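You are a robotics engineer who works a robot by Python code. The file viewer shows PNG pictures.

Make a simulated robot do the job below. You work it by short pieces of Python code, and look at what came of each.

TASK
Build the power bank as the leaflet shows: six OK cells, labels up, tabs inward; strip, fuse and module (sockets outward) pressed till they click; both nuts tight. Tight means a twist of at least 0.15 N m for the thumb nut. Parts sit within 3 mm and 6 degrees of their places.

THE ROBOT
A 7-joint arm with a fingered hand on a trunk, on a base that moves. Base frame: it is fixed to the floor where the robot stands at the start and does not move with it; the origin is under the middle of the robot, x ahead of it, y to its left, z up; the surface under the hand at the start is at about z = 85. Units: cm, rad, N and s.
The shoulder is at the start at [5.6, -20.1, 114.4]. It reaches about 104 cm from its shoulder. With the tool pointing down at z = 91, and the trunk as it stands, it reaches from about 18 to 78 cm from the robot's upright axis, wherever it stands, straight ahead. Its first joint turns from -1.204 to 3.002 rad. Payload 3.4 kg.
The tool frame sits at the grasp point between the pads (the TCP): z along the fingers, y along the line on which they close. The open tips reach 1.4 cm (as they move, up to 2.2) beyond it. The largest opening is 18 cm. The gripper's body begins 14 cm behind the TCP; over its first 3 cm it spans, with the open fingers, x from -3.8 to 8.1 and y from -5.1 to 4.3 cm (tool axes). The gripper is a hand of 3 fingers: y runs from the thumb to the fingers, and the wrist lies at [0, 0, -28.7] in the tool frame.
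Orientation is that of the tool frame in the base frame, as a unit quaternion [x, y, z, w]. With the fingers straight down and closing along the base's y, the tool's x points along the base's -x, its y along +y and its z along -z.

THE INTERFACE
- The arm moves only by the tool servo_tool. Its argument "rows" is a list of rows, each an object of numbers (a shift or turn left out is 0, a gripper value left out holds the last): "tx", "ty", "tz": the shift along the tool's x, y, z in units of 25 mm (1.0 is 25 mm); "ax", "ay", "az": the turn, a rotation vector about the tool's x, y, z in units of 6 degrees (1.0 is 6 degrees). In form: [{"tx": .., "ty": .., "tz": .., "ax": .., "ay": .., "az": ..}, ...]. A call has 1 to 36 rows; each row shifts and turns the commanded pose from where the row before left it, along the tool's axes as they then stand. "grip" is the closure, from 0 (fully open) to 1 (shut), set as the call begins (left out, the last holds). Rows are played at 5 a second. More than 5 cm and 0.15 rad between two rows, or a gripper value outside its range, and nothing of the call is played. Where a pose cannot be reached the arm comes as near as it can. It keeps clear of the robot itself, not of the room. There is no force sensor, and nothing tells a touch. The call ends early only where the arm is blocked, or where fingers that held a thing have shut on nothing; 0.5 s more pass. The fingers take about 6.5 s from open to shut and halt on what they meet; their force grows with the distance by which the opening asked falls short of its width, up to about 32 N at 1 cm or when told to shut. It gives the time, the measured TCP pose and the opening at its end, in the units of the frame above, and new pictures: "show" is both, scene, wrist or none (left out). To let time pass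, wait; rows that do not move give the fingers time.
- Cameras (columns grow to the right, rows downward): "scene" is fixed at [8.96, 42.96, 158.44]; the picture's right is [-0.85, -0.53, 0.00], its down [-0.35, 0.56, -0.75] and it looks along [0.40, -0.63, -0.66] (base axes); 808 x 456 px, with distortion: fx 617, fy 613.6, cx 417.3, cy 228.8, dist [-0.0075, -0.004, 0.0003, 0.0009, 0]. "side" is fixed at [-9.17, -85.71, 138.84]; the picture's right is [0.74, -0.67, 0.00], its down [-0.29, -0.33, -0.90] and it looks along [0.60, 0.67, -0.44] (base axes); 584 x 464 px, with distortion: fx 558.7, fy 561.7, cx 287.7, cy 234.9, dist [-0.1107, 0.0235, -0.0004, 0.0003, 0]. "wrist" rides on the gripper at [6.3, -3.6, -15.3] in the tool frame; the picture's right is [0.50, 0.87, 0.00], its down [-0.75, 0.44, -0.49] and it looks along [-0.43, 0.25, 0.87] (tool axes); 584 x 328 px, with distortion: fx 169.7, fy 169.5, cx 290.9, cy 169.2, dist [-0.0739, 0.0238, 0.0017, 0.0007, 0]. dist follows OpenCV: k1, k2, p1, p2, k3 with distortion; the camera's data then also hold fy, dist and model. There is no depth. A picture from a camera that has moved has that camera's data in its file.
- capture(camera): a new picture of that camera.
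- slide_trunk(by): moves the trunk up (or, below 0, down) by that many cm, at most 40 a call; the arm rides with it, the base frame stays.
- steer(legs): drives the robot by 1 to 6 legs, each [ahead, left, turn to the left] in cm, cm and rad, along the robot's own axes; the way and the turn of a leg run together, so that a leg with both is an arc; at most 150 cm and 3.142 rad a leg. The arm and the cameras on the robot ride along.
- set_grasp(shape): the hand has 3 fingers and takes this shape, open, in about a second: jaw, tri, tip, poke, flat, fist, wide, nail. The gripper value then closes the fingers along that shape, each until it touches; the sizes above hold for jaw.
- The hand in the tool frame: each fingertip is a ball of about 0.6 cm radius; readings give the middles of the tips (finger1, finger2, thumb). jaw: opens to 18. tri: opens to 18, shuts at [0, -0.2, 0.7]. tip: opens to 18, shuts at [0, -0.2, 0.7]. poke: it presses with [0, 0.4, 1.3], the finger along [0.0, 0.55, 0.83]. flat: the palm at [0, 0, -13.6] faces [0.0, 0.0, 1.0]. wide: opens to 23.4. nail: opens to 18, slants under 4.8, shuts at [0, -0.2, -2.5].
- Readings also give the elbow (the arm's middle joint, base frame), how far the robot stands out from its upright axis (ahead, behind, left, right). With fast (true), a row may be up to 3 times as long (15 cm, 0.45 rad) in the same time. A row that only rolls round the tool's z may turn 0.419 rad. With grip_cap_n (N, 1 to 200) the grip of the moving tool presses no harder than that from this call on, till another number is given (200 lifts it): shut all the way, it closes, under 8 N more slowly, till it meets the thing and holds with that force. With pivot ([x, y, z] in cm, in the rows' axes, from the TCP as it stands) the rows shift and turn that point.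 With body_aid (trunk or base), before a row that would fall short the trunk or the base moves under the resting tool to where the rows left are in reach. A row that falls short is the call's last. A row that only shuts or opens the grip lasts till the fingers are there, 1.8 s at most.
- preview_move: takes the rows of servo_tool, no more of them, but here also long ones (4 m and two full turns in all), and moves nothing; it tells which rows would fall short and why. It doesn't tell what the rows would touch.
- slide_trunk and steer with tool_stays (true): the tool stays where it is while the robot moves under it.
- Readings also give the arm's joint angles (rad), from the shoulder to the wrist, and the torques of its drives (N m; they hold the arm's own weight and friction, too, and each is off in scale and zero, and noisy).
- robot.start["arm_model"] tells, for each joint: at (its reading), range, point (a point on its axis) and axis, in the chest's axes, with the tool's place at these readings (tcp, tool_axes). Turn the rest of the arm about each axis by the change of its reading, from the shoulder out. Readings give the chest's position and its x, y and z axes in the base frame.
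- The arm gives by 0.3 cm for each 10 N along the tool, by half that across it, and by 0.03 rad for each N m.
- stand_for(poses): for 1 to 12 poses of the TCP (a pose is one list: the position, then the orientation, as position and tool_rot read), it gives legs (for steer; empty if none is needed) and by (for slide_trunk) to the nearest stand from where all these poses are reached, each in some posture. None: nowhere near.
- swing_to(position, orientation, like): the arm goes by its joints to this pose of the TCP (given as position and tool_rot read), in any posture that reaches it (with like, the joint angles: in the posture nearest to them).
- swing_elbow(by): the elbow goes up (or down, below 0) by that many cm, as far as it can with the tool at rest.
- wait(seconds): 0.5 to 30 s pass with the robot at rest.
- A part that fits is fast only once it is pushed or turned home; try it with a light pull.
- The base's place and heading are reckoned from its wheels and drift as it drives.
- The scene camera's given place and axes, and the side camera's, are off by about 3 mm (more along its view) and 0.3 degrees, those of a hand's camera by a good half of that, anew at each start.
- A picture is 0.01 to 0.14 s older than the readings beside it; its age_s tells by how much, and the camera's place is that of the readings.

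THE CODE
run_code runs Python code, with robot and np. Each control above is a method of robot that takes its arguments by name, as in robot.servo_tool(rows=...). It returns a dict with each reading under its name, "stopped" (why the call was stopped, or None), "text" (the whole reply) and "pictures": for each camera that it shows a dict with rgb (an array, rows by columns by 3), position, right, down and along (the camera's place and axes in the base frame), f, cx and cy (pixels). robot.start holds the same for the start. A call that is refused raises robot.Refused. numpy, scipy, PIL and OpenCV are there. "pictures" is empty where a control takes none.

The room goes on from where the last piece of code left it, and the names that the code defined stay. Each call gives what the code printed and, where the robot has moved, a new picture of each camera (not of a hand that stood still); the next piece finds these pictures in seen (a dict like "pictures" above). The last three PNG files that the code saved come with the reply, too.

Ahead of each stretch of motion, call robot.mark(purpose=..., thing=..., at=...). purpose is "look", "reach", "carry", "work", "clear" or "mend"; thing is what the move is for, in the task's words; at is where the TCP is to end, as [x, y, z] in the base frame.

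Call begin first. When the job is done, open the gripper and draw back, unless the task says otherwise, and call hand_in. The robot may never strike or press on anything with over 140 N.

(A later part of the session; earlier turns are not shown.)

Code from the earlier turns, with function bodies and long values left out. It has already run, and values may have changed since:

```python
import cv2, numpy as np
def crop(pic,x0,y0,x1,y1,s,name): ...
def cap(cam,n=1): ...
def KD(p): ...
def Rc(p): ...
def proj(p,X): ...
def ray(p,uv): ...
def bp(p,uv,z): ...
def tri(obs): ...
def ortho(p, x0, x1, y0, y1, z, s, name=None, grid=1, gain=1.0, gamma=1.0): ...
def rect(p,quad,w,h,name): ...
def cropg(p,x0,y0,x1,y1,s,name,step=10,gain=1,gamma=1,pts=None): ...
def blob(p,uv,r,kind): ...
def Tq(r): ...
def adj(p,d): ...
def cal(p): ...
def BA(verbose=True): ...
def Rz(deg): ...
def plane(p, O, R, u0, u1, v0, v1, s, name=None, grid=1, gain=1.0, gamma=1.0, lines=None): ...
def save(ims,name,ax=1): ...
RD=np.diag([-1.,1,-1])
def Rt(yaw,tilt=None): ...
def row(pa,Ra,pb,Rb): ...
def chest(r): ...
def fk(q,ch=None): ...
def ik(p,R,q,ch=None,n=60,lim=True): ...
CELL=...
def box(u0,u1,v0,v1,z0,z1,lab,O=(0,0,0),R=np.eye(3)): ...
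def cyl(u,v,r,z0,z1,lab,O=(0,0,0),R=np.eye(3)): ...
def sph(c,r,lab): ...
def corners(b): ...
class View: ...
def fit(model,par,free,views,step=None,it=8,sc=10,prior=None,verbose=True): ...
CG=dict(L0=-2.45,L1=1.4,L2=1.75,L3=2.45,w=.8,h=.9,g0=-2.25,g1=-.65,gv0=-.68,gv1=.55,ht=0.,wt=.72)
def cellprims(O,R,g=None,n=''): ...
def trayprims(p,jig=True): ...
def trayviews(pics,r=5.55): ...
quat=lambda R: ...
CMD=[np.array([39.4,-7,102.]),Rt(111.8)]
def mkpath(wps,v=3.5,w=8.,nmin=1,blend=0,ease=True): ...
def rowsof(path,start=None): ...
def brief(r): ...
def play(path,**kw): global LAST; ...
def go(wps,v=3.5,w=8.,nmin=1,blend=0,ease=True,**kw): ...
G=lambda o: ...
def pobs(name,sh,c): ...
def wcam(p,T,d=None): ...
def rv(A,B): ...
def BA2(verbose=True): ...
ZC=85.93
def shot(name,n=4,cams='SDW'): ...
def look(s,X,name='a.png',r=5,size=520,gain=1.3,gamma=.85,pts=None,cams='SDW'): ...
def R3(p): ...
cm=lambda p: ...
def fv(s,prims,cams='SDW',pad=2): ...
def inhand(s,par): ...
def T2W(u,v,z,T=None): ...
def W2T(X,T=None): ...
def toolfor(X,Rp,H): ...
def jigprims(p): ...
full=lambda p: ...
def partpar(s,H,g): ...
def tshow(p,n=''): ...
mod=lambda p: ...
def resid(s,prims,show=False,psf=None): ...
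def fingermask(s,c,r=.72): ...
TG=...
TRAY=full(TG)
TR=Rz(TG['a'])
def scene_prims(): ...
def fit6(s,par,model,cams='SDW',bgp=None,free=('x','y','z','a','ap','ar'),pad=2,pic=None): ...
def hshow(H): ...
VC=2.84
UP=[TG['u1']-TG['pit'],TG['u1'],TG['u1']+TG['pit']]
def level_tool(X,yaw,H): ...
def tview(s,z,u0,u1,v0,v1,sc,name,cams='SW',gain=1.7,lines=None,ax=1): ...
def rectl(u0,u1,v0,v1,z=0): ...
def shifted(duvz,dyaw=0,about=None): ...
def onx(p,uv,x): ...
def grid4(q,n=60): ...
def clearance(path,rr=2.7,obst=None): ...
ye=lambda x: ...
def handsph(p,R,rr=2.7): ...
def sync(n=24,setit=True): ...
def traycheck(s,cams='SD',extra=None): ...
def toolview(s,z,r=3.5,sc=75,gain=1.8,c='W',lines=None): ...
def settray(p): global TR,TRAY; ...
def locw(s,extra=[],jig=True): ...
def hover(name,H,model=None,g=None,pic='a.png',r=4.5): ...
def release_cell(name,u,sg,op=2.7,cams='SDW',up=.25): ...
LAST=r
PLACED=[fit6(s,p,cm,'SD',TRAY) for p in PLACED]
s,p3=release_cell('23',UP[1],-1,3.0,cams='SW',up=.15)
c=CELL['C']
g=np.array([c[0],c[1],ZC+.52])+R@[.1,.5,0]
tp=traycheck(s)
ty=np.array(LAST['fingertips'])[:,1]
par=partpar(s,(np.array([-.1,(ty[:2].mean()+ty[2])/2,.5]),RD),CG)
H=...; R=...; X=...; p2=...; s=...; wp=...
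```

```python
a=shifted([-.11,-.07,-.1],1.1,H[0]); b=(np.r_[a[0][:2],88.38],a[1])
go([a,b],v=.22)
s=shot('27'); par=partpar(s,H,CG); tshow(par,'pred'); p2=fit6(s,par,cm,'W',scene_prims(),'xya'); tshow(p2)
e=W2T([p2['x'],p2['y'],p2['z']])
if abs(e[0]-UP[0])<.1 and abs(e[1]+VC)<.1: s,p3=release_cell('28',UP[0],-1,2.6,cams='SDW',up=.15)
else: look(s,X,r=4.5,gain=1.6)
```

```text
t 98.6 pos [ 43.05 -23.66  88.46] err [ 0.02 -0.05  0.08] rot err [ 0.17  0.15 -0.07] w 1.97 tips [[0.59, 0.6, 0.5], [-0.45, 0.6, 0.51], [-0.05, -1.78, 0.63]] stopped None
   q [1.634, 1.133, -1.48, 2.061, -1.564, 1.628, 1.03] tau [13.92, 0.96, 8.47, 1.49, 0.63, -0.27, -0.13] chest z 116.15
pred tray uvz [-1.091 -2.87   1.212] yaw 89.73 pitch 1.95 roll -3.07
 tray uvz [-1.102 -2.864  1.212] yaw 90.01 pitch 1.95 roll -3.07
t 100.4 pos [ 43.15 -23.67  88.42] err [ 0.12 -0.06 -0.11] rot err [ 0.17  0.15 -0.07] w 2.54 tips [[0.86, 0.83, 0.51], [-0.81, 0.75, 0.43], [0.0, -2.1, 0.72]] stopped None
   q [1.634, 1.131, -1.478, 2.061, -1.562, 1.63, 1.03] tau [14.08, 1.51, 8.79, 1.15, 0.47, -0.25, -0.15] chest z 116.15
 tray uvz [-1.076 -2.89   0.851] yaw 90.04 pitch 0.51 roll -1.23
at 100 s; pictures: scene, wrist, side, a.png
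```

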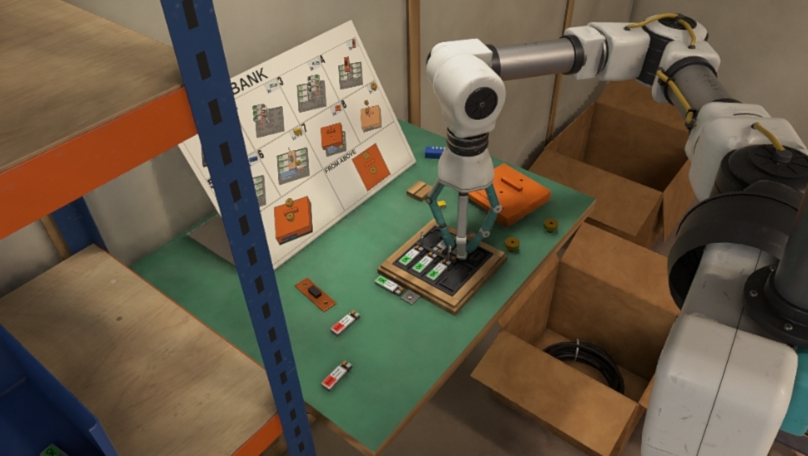

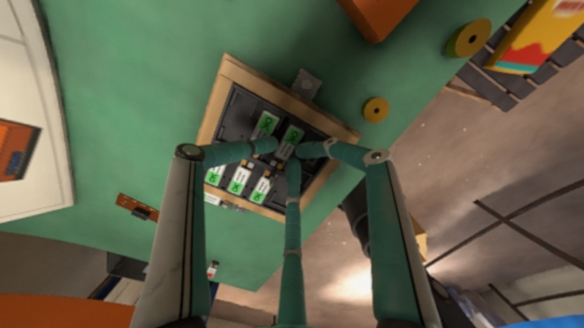

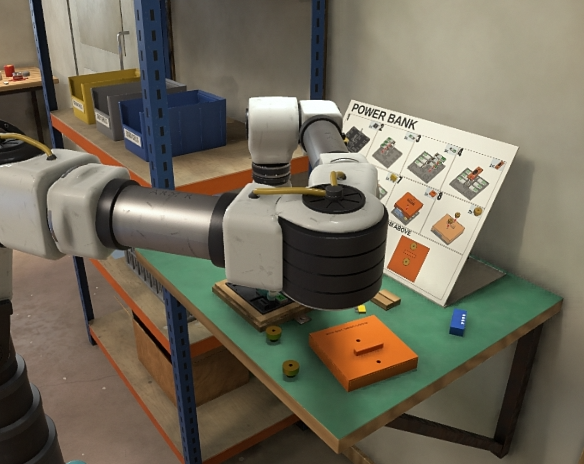

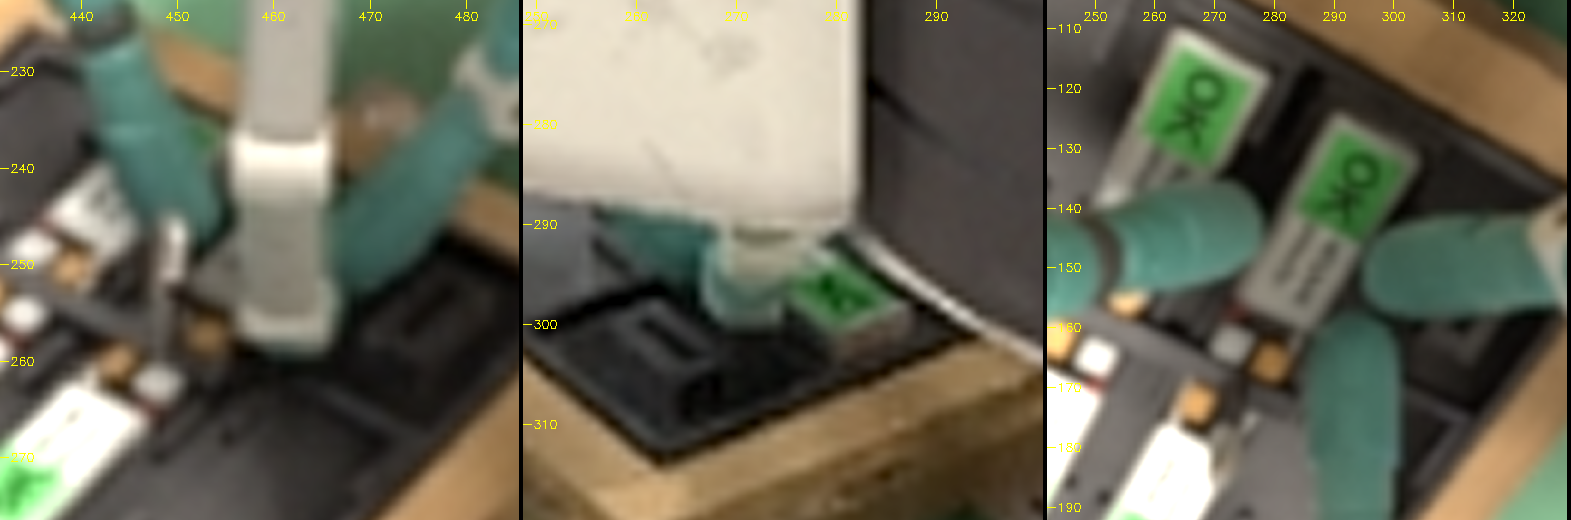

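```python
PLACED.append(p3)
c=CELL['F']; R=Rt(c[2]); g=np.array([c[0],c[1],ZC+1.4])+R@[.25,-.95+.2,0]
wp=[(CMD[0]+[0,-.2,4.6],None,1.5),([47,-17,93.5],Rt(140)),(g+[0,0,3.5],R),(g+[0,0,.6],R,1.2)]
robot.mark(purpose='reach',thing='OK cell',at=g.tolist())
go(wp,v=2.8,blend=1,grip=G(2.7))
s=shot('29'); par=dict(CG,x=c[0],y=c[1],z=ZC,a=c[2]); print(c)
p2=fit(cm,par,['x','y','a'],fv(s,cm(par),'W')); look(s,g,r=6,gain=1.5);
```

```text
t 104.9 pos [ 50.4  -11.62  87.84] err [ 0.09 -0.01 -0.09] rot err [ 0.    0.11 -0.19] w 2.74 tips [[1.72, 0.85, 0.71], [-1.73, 0.98, 0.71], [-0.06, -1.99, 0.66]] stopped None
   q [1.623, 0.74, -1.477, 1.803, -1.599, 1.639, -0.438] tau [19.36, 1.2, 9.35, 1.82, 0.7, -0.27, -0.09] chest z 116.02
[np.float64(50.00354546699339), np.float64(-12.34346620278384), np.float64(175.8335597312798)]
{'x': 49.918, 'y': -12.377, 'a': 174.728} rms 7.9
at 105 s; pictures: scene, wrist, side, a.png
```

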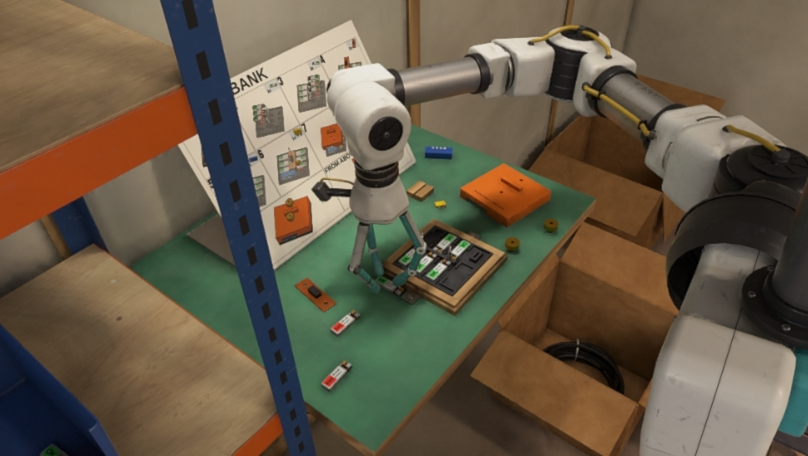

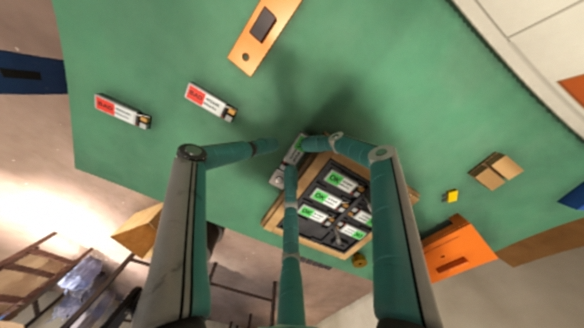

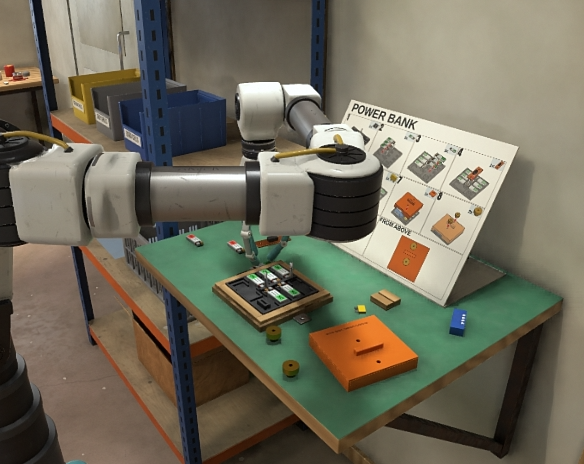

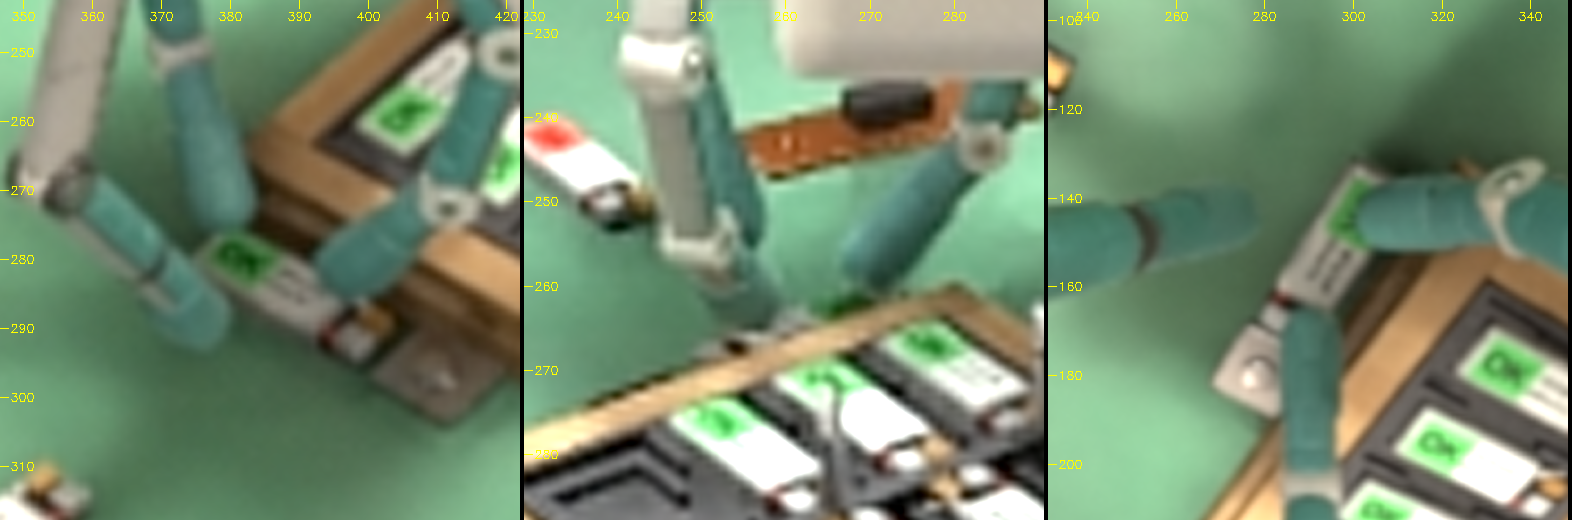

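```python
a=np.r_[CMD[0][:2],87.12]; b=a+TR@[.7,2.4,0]
robot.mark(purpose='work',thing='OK cell',at=b.tolist())
go([(a,None,.3),(b,None,.4)])
s=shot('30'); par=dict(CG,x=c[0]+(b-a)[0],y=c[1]+(b-a)[1],z=ZC,a=c[2])
p2=fit(cm,par,['x','y','a'],fv(s,cm(par),'W')); look(s,b,r=6,gain=1.5);
```

```text
t 107.4 pos [51.17 -9.2  87.13] err [-0.06  0.09  0.01] rot err [ 0.    0.11 -0.19] w 2.78 tips [[1.78, 1.01, 0.74], [-1.73, 0.98, 0.71], [-0.06, -1.99, 0.66]] stopped None
   q [1.613, 0.675, -1.482, 1.758, -1.613, 1.632, -0.419] tau [20.12, 0.35, 9.6, 1.64, 0.71, -0.25, -0.07] chest z 116.02
{'x': 50.693, 'y': -10.287, 'a': 175.432} rms 2.4
at 107 s; pictures: scene, wrist, side, a.png
```

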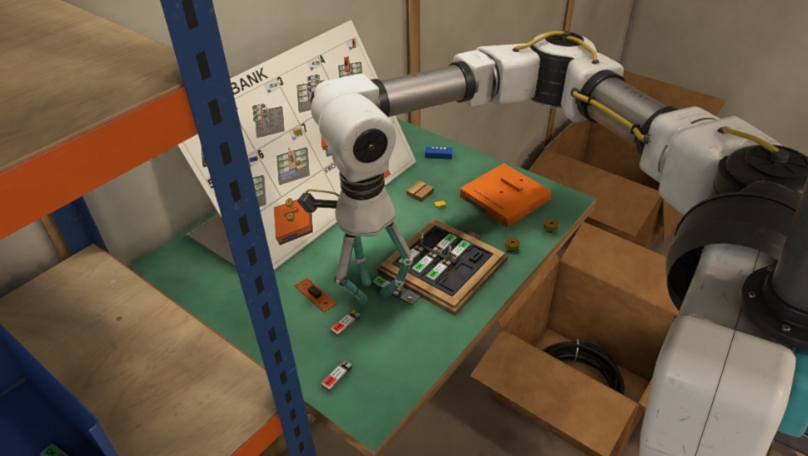

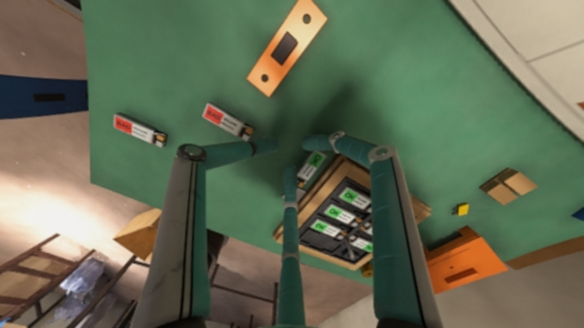

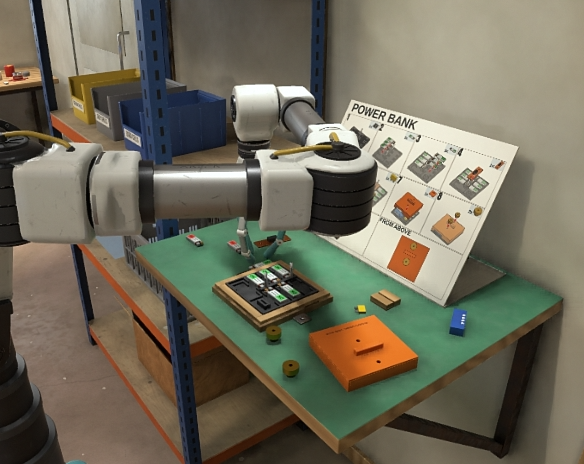

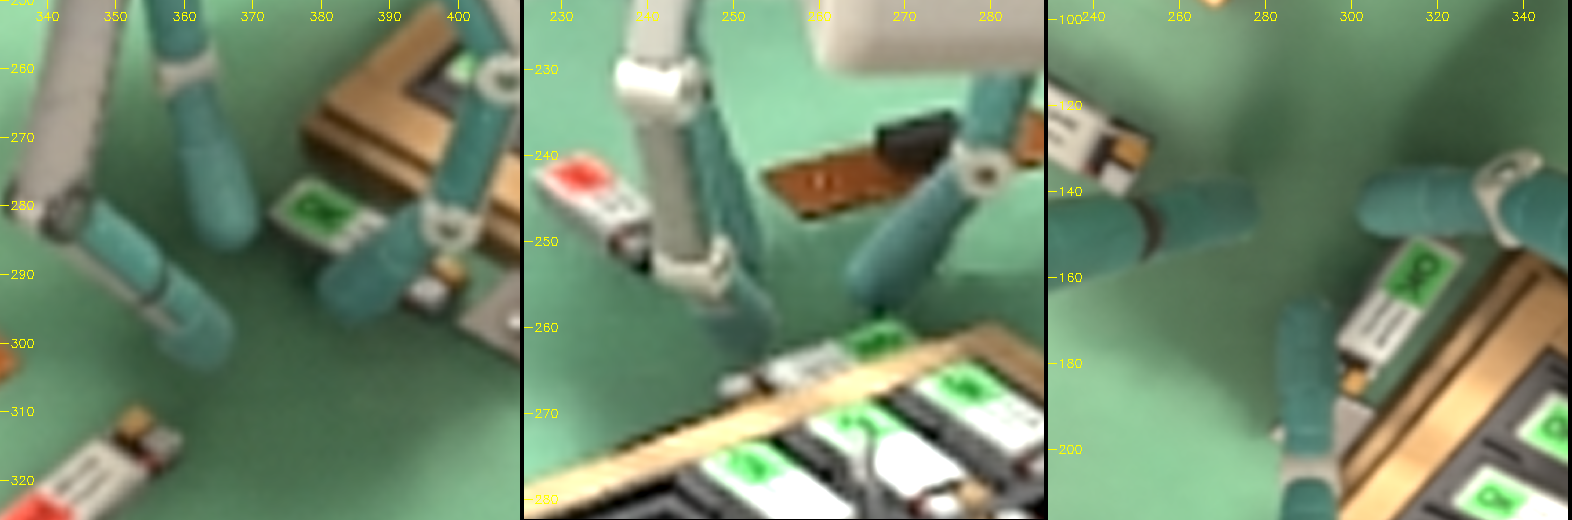

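```python
par=dict(CG,x=c[0]+.15,y=c[1]+.35,z=ZC,a=c[2],ap=0,ar=0)
for i in range(2): par=fit6(s,par,cm,'SW',free='xya'); tshow(par)
PF=par
tview(s,ZC-TG['z'],0,9,6,14,70,'a.png');
```

```text
tray uvz [ 4.281  9.435 -0.798] yaw -179.45 pitch 0.00 roll 0.00
 tray uvz [ 4.281  9.434 -0.798] yaw -179.44 pitch 0.00 roll 0.00
at 107 s; pictures: a.png
```

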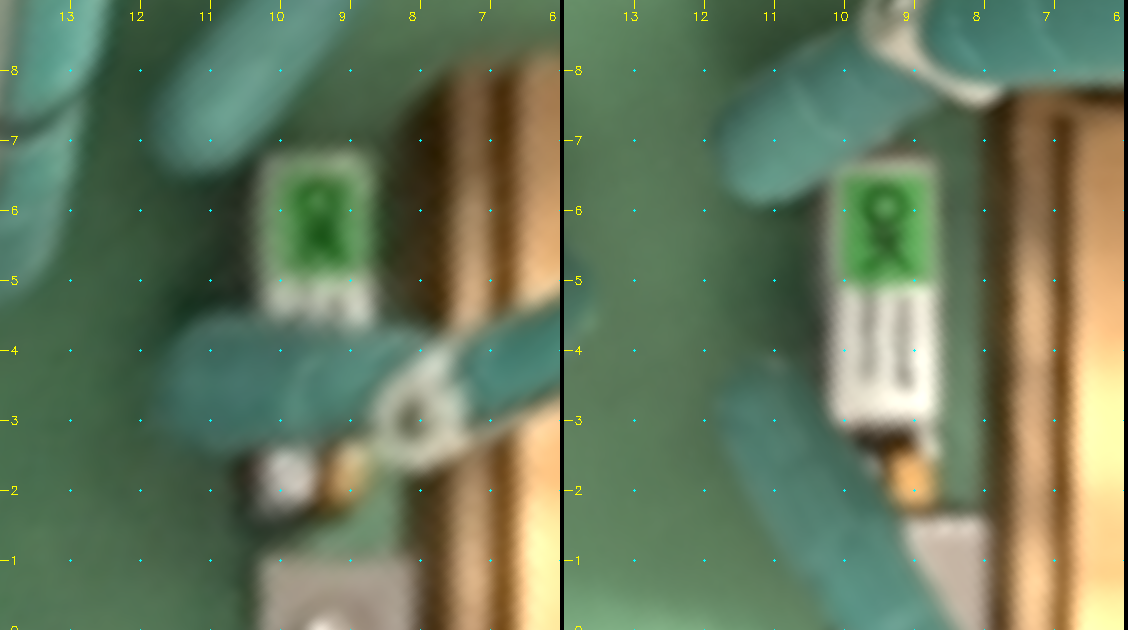

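```python
R=CMD[1]; a=np.array([PF['x'],PF['y'],86.85])+R@[.3,-.98+.6,0]
robot.mark(purpose='mend',thing='OK cell',at=a.tolist())
go([(CMD[0]+[0,0,.6],None,.5),(np.r_[a[:2],87.7],None,1),(a,None,.3)],blend=.3)
s=shot('31'); look(s,a,r=5,gain=1.5); print(s['M']-CMD[0])
```

```text
t 109.6 pos [ 50.38 -11.67  87.34] err [-0.06  0.03  0.49] rot err [-0.11  0.   -0.19] w 2.87 tips [[1.71, 1.03, 0.72], [-1.73, 0.98, 0.71], [-0.06, -1.99, 0.66]] stopped None
   q [1.627, 0.742, -1.497, 1.798, -1.602, 1.621, -0.443] tau [15.98, 0.21, 5.89, 1.21, 0.09, -0.32, -0.18] chest z 116.02
[0.00784945 0.00348595 0.53522168]
at 110 s; pictures: scene, wrist, side, a.png
```

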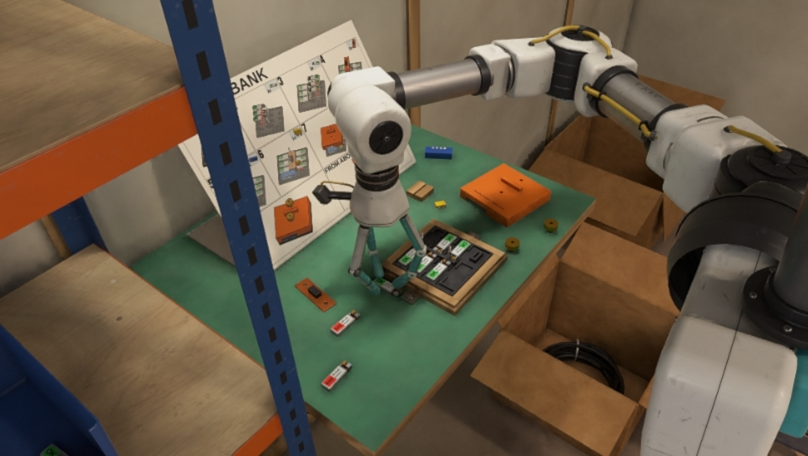

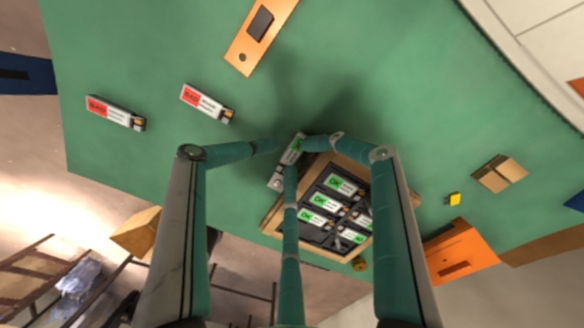

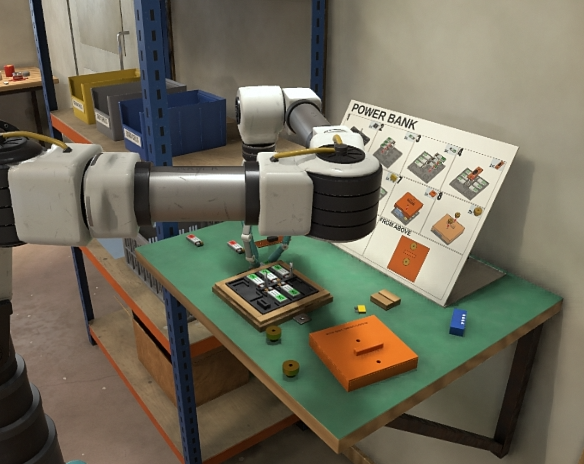

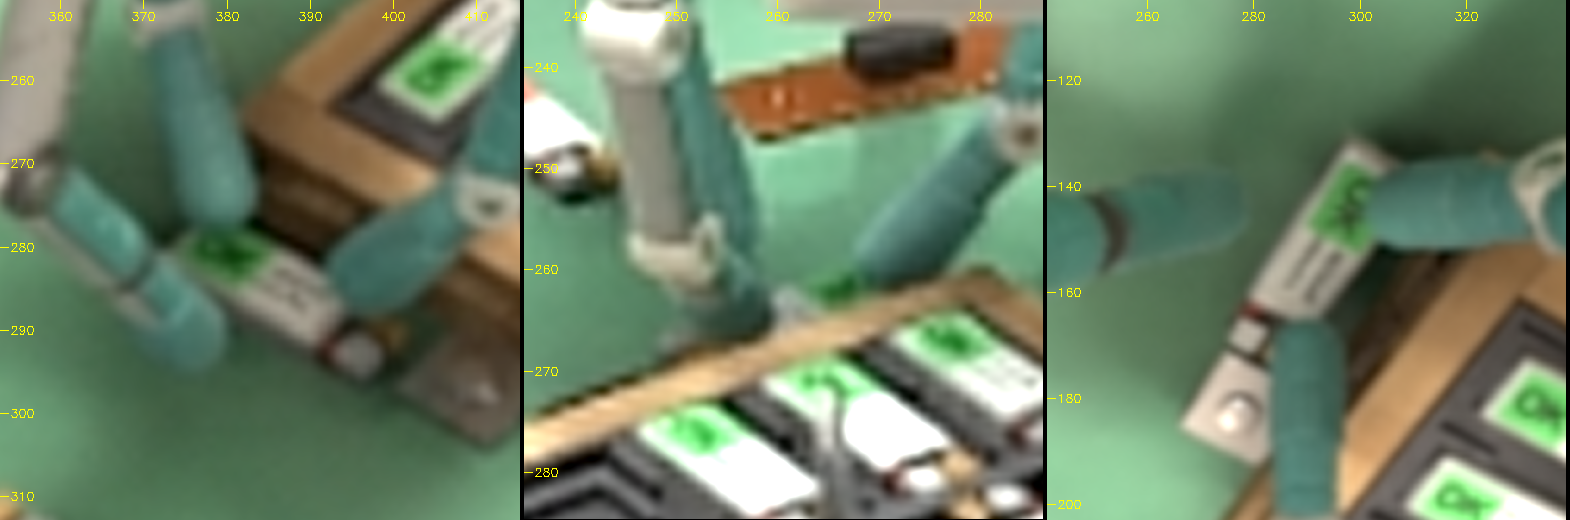

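```python
R=Rt(PF['a'],TR@[0,2.3,0]); a=np.array([PF['x'],PF['y'],85.97])-R@[0,1.76,.7]
print([W2T(a+R@t).round(2) for t in np.array([[3.33,1.92,.7],[-3.33,1.92,.7],[0,-3.85,.7]])])
robot.mark(purpose='mend',thing='OK cell',at=a.tolist())
go([(np.r_[CMD[0][:2],87.9],None)],v=.6)
go([(np.r_[a[:2],88.0],R)],nmin=7,grip=G(6.5))
go([(a,R)],v=.4)
s=shot('32'); save([look(s,a-[0,1.5,.7],None,r=6,gain=1.5,cams='SW'),toolview(s,.72,5,52)],'a.png'); print(s['M']-CMD[0])
```

```text
[array([ 7.61,  9.31, -0.89]), array([ 0.96,  9.24, -0.62]), array([ 4.23, 15.04, -0.76])]
t 110.9 pos [ 50.48 -11.82  87.95] err [ 0.04 -0.12  0.05] rot err [ 0.    0.   -0.19] w 2.84 tips [[1.84, 0.97, 0.71], [-1.73, 0.98, 0.71], [-0.06, -1.99, 0.66]] stopped None
   q [1.635, 0.742, -1.491, 1.799, -1.592, 1.632, -0.442] tau [20.04, 0.12, 9.84, 1.42, 0.87, -0.13, -0.15] chest z 116.05
t 112.5 pos [ 50.3  -10.28  87.98] err [ 0.01  0.02 -0.02] rot err [-0.12 -0.   -0.19] w 6.45 tips [[3.3, 1.87, 0.71], [-3.32, 1.9, 0.66], [-0.04, -3.83, 0.69]] stopped None
   q [1.63, 0.702, -1.489, 1.761, -1.566, 1.646, -0.426] tau [20.36, 0.39, 9.53, 1.45, 0.83, -0.1, -0.09] chest z 116.05
t 114.1 pos [ 50.3  -10.35  86.75] err [ 0.01 -0.05  0.08] rot err [-0.13 -0.11 -0.19] w 6.46 tips [[3.3, 1.87, 0.71], [-3.32, 1.9, 0.66], [-0.04, -3.83, 0.69]] stopped None
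   q [1.613, 0.703, -1.497, 1.763, -1.583, 1.628, -0.426] tau [18.97, 0.3, 9.04, 1.59, 0.69, -0.12, -0.18] chest z 116.06
[ 0.00333895 -0.02024349 -0.04750825]
at 114 s; pictures: scene, wrist, side, a.png
```

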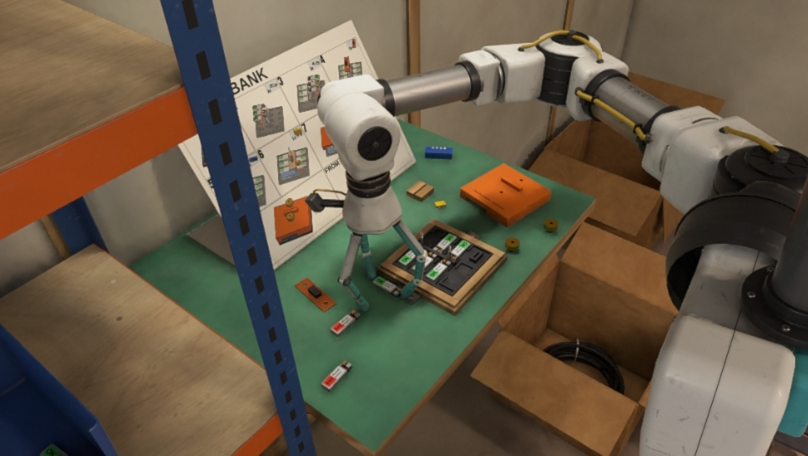

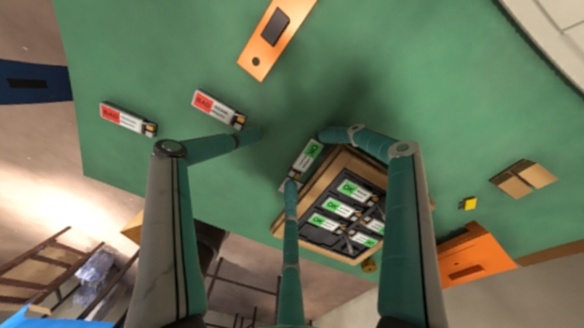

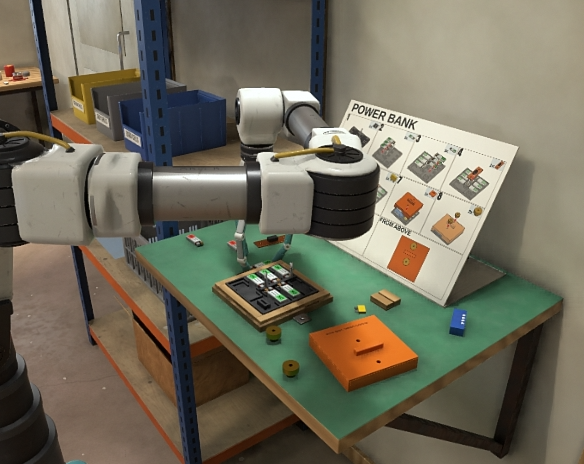

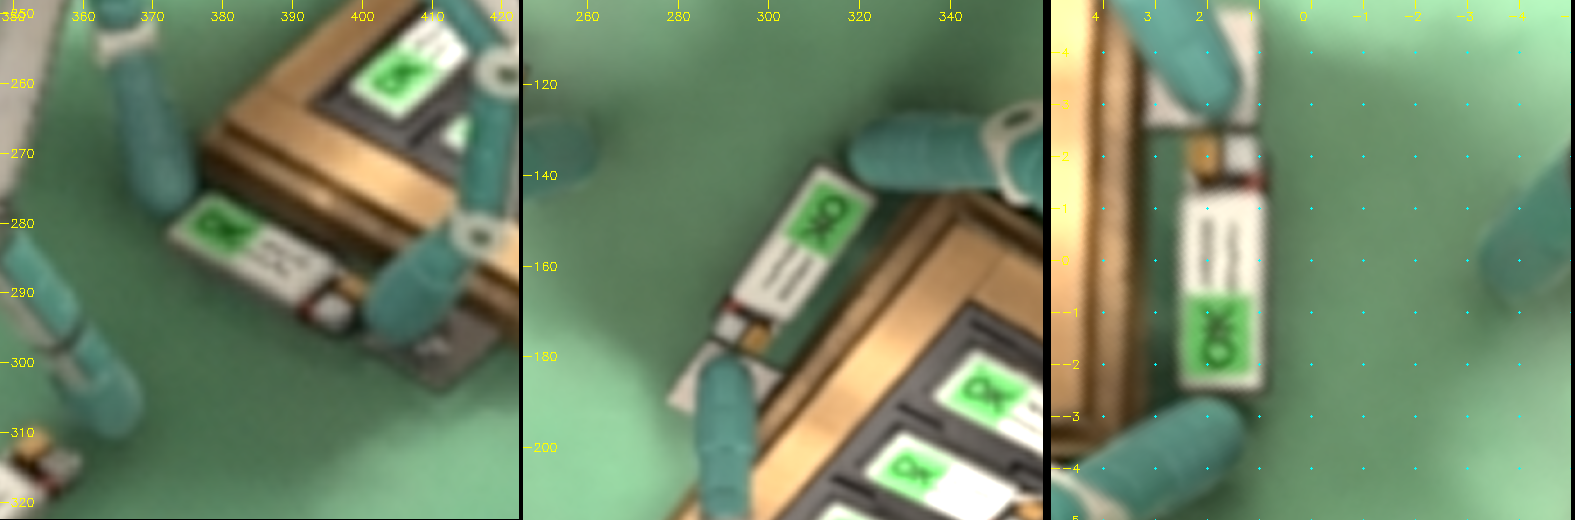

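```python
b=CMD[0]+TR@[2.5,1.7,0]
robot.mark(purpose='work',thing='OK cell',at=b.tolist())
go([(CMD[0]+TR@[0,.05,-.03],None)],grip=G(4.8),grip_cap_n=6)
go([(b,None)],v=.6)
s=shot('33'); save([look(s,b-[0,1.5,.7],None,r=6,gain=1.5,cams='SW'),toolview(s,.72,5,52)],'a.png')
par=dict(PF,x=PF['x']+(b-a)[0],y=PF['y']+(b-a)[1])
for i in range(2): par=fit6(s,par,cm,'SW',free='xya'); tshow(par)
```

```text
t 115.6 pos [ 50.31 -10.26  86.84] err [ 0.02 -0.01  0.2 ] rot err [-0.   -0.   -0.08] w 4.93 tips [[2.98, 1.47, 0.92], [-2.87, 1.55, 0.72], [0.05, -2.99, 0.71]] stopped None
   q [1.613, 0.7, -1.497, 1.761, -1.581, 1.632, -0.426] tau [18.83, 0.38, 8.16, 1.32, 0.23, -0.15, -0.12] chest z 116.06
t 118.4 pos [52.91 -8.93 86.78] err [-0.02 -0.09  0.11] rot err [-0.22  0.23 -0.08] w 4.86 tips [[2.8, 1.51, 0.71], [-2.77, 1.51, 0.57], [0.07, -3.11, 0.66]] stopped None
   q [1.614, 0.635, -1.496, 1.651, -1.583, 1.637, -0.471] tau [19.54, 0.17, 8.47, 1.87, 0.16, -0.57, -0.08] chest z 116.06
 tray uvz [ 6.934 11.159 -0.798] yaw -176.16 pitch 0.00 roll 0.00
 tray uvz [ 6.936 11.158 -0.798] yaw -176.24 pitch 0.00 roll 0.00
at 118 s; pictures: scene, wrist, side, a.png
```

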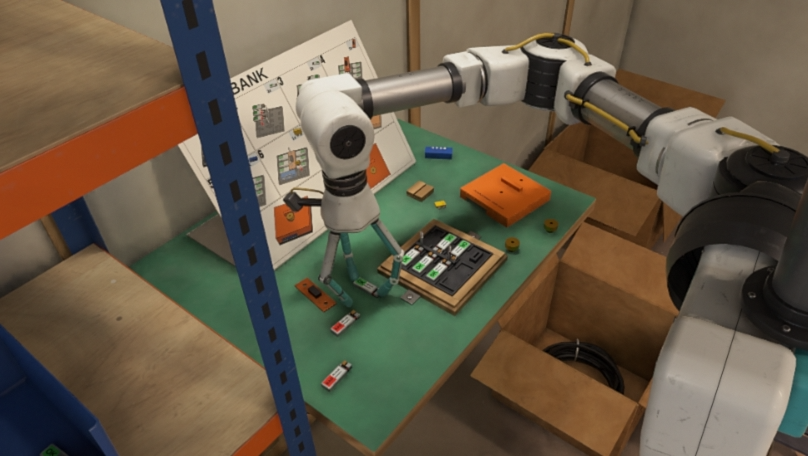

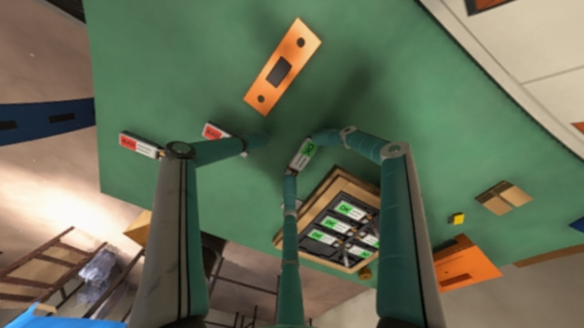

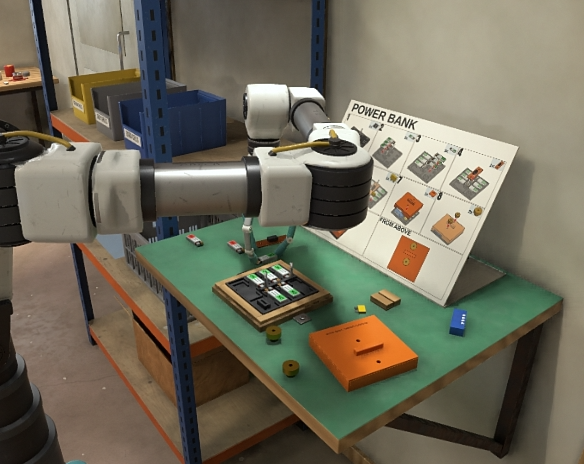

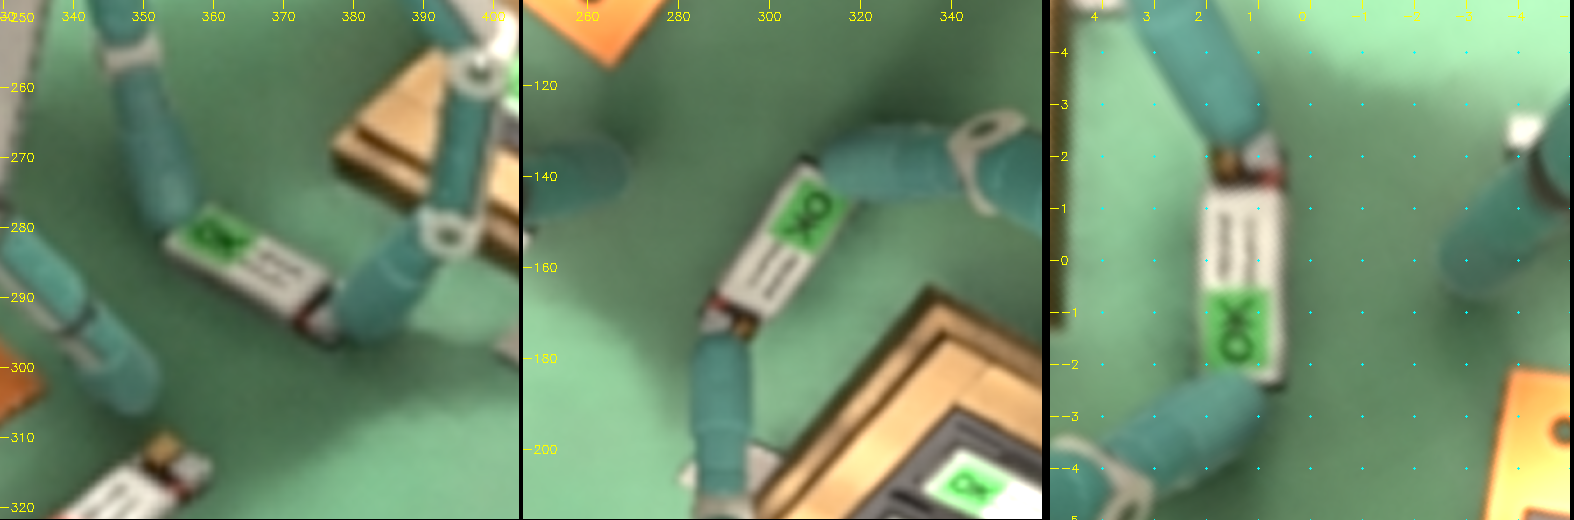

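```python
R=Rt(par['a']); g=np.array([par['x'],par['y'],ZC+.52])+R@[.1,.5,0]
robot.mark(purpose='reach',thing='OK cell',at=g.tolist())
play([(CMD[0].copy(),CMD[1].copy())]*3+mkpath([(g+R@[0,-.45,-.2],R)],v=.7),grip=G(6.3))
go([(g,R)],nmin=3,grip=G(4.8))
s=shot('34'); par=fit6(s,par,cm,'SW',free='xya'); tshow(par); hshow(inhand(s,par))
h=inhand(s,par)[0]
if abs(h[0]+.1)<.35 and abs(h[1]+.5)<.3:
    go([(g,None)],grip=1.0,grip_cap_n=8)
    s=shot('35'); ty=np.array(LAST['fingertips'])[:,1]; par=partpar(s,(np.array([h[0],(ty[:2].mean()+ty[2])/2,.5]),RD),CG); p2=fit6(s,par,cm,'SW'); H=inhand(s,p2); hshow(H); print(p2['z'])
save([look(s,g-[0,0,.6],None,r=4.5,cams='SW'),toolview(s,.5,5,52)],'b.png');
```

```text
t 120.8 pos [ 53.06 -10.58  86.8 ] err [0.05 0.05 0.15] rot err [ 0.11 -0.   -0.08] w 6.24 tips [[3.19, 1.85, 0.71], [-3.24, 1.96, 0.7], [0.02, -3.77, 0.69]] stopped None
   q [1.616, 0.691, -1.494, 1.709, -1.614, 1.616, -0.529] tau [21.09, 0.8, 9.5, 1.9, 0.7, -0.24, -0.16] chest z 116.05
t 122.0 pos [ 53.06 -10.96  86.48] err [0.06 0.12 0.03] rot err [-0.    0.    0.03] w 4.71 tips [[2.61, 1.46, 0.7], [-2.47, 1.47, 0.68], [0.02, -2.91, 0.73]] stopped None
   q [1.613, 0.7, -1.496, 1.71, -1.618, 1.613, -0.538] tau [19.79, 0.99, 9.73, 1.39, 0.72, -0.11, -0.1] chest z 116.05
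 tray uvz [ 6.875 11.13  -0.798] yaw -172.81 pitch 0.00 roll 0.00
in hand [-0.171 -0.445  0.513] [ 3.24 -0.06  0.11]
t 123.9 pos [ 53.06 -10.98  86.45] err [ 0.06  0.1  -0.  ] rot err [-0.    0.    0.03] w 2.23 tips [[1.31, 0.98, 0.56], [-0.88, 0.73, 0.49], [0.01, -1.6, 0.71]] stopped None
   q [1.613, 0.702, -1.496, 1.71, -1.618, 1.613, -0.538] tau [20.28, 0.85, 9.67, 2.29, 0.76, -0.22, -0.09] chest z 116.05
in hand [-0.15  -0.187  1.056] [-12.83 -15.01   4.42]
85.37878192631923
at 124 s; pictures: scene, wrist, side, b.png
```

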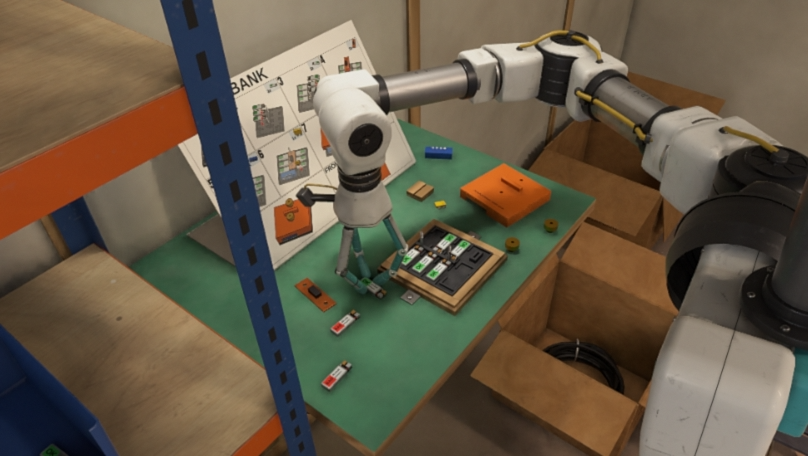

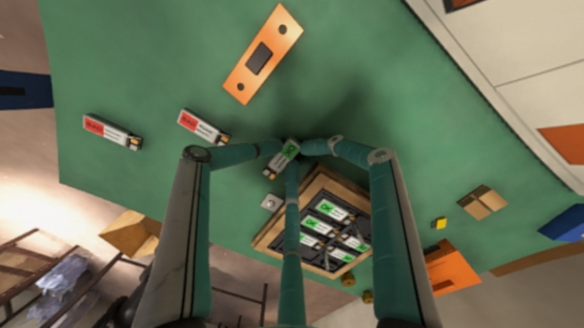

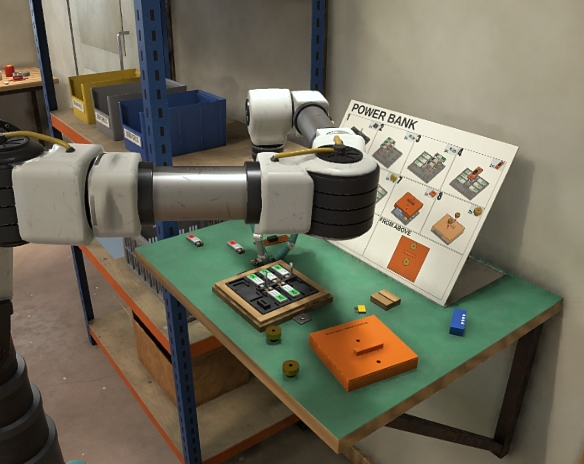

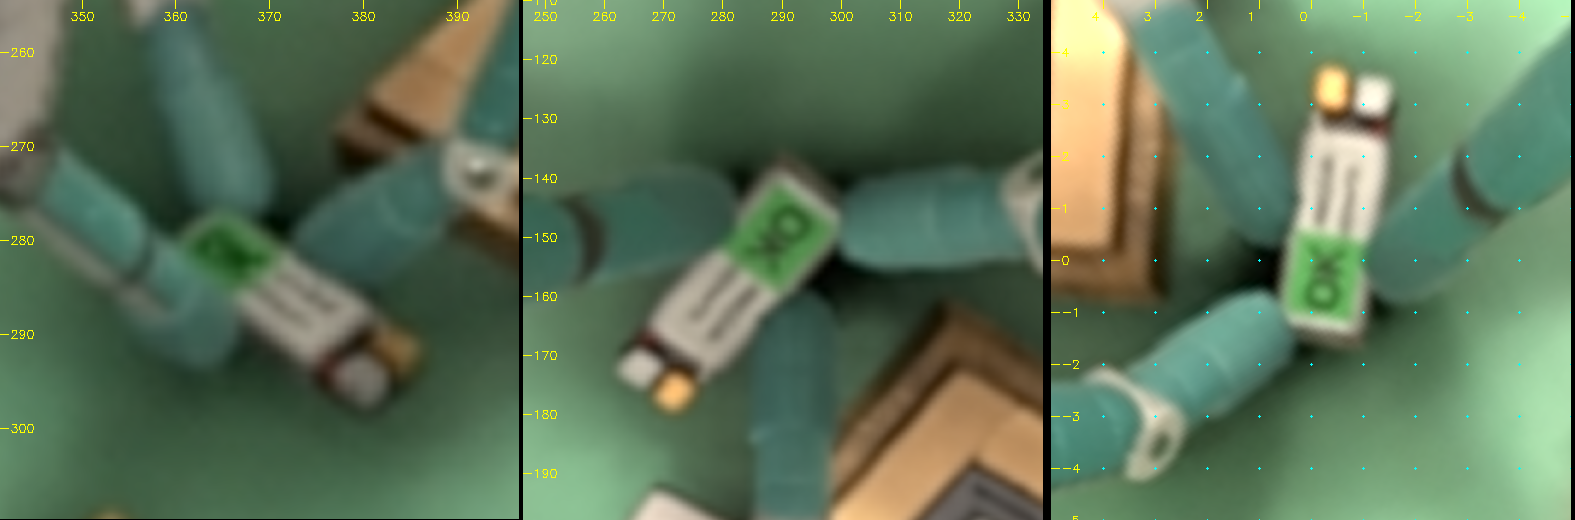

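```python
par=partpar(s,(np.array([-1.15,-.5,.5]),RD@Rz(-7)),CG); par.update(z=ZC,ap=0,ar=0); par=fit6(s,par,cm,'SW',free='xya'); tshow(par); hshow(inhand(s,par))
R=Rt(par['a']); g=np.array([par['x'],par['y'],ZC+.52])+R@[.15,.45,0]
robot.mark(purpose='mend',thing='OK cell',at=g.tolist())
play([(CMD[0].copy(),CMD[1].copy())]*4+mkpath([(g,R)],v=.5),grip=G(3.5))
s=shot('36'); par=fit6(s,par,cm,'SW',free='xya'); tshow(par); hshow(inhand(s,par))
h=inhand(s,par)[0]
if abs(h[0]+.1)<.25 and abs(h[1]+.45)<.3:
    go([(g,None)],grip=1.0,grip_cap_n=8)
    s=shot('37'); ty=np.array(LAST['fingertips'])[:,1]; par=partpar(s,(np.array([h[0],(ty[:2].mean()+ty[2])/2,.5]),RD),CG); p2=fit6(s,par,cm,'SW'); H=inhand(s,p2); hshow(H); print(p2['z'])
save([look(s,g-[0,0,.6],None,r=4.5,cams='SW'),toolview(s,.5,5,52)],'b.png');
```

```text
tray uvz [ 5.947 11.096 -0.798] yaw 175.05 pitch 0.00 roll 0.00
in hand [-1.101 -0.481  0.505] [-8.87 -0.03  0.11]
t 127.0 pos [ 52.06 -10.99  86.55] err [0.07 0.03 0.1 ] rot err [ 0.23 -0.02  0.14] w 3.57 tips [[1.99, 1.24, 0.65], [-1.99, 1.19, 0.7], [0.04, -2.41, 0.7]] stopped None
   q [1.609, 0.712, -1.489, 1.744, -1.618, 1.616, -0.367] tau [19.37, 0.89, 9.75, 2.13, 0.81, -0.2, -0.08] chest z 116.05
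 tray uvz [ 5.972 11.112 -0.798] yaw 175.51 pitch 0.00 roll 0.00
in hand [-0.14  -0.442  0.557] [0.42 0.13 0.12]
t 128.7 pos [ 52.06 -10.99  86.6 ] err [0.07 0.03 0.15] rot err [0.24 0.09 0.14] w 1.92 tips [[0.56, 0.6, 0.32], [-0.42, 0.63, 0.49], [0.01, -1.89, 0.69]] stopped None
   q [1.609, 0.712, -1.489, 1.744, -1.616, 1.616, -0.365] tau [20.04, 0.63, 9.24, 1.61, 0.74, -0.17, -0.13] chest z 116.06
in hand [-0.011 -0.591  0.45 ] [ 0.31  1.94 -2.53]
86.05231763806982
at 129 s; pictures: scene, wrist, side, b.png
```

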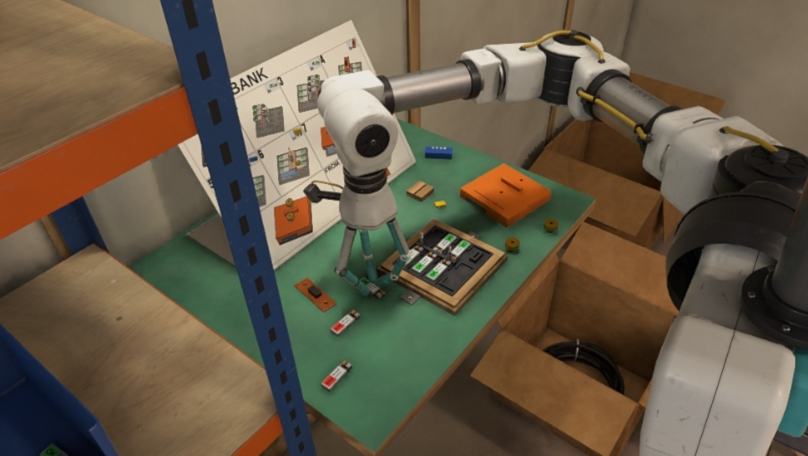

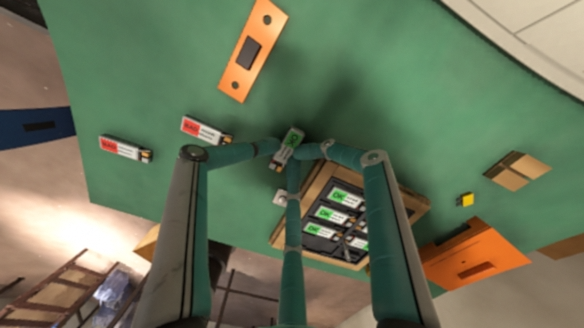

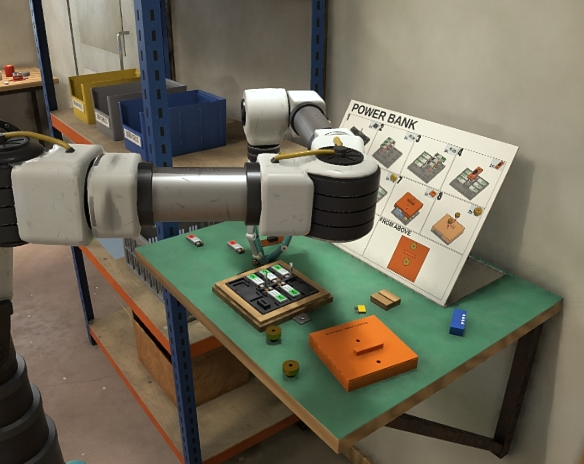

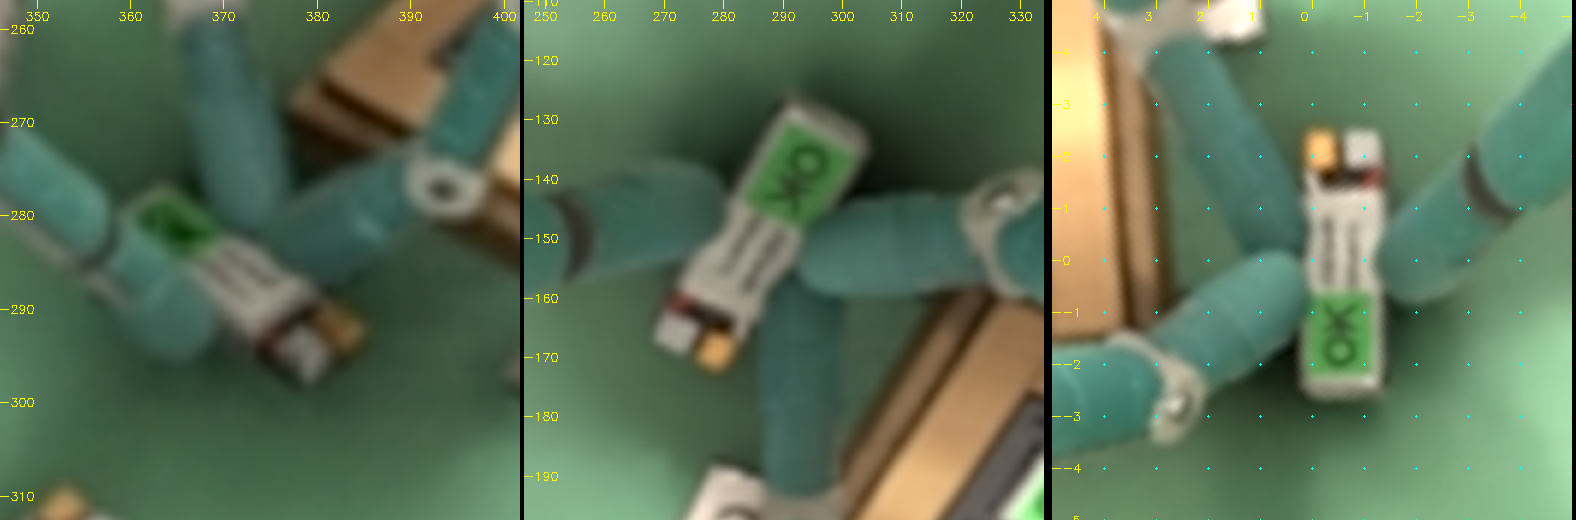

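```python
settray(traycheck(s,'S'))
X=T2W(UP[2],-VC,1.8); tgt,R=level_tool(X,TG['a']+90,H)
robot.mark(purpose='carry',thing='OK cell',at=(tgt-[0,0,.6]).tolist())
go([(CMD[0]+[0,0,1.2],None)],v=.7)
s=shot('38'); p2=fit6(s,partpar(s,H,CG),cm,'SW'); H=inhand(s,p2); hshow(H)
if abs(p2['ap'])<6 and abs(p2['ar'])<9 and 1.6<LAST['grip_width']<2.3 and H[0][2]<.7:
    tgt,R=level_tool(X,TG['a']+90,H)
    wp=[(CMD[0]+[0,0,4],None,1.4),([53,-18,93.5],Rt(125)),(tgt+[1,-.6,4.2],R),(tgt+[0,-.4,2],R,1.5),(tgt,R,.8)]
    go(wp,v=2.8,blend=1)
    s,p2,H=hover('39',H)
else: look(s,CMD[0],r=4.5)
```

```text
tray moved by uv [ 0.076 -0.017  0.   ] 0.3
t 130.0 pos [ 52.09 -10.95  87.59] err [ 0.1   0.07 -0.06] rot err [0.24 0.09 0.14] w 1.88 tips [[0.56, 0.6, 0.32], [-0.24, 0.6, 0.53], [0.0, -1.76, 0.59]] stopped None
   q [1.621, 0.71, -1.48, 1.742, -1.604, 1.632, -0.365] tau [20.28, 0.25, 10.0, 2.33, 0.87, -0.12, -0.05] chest z 116.05
in hand [ 0.015 -0.529  0.598] [  0.63   0.48 -15.22]
at 130 s; pictures: scene, wrist, side, a.png
```

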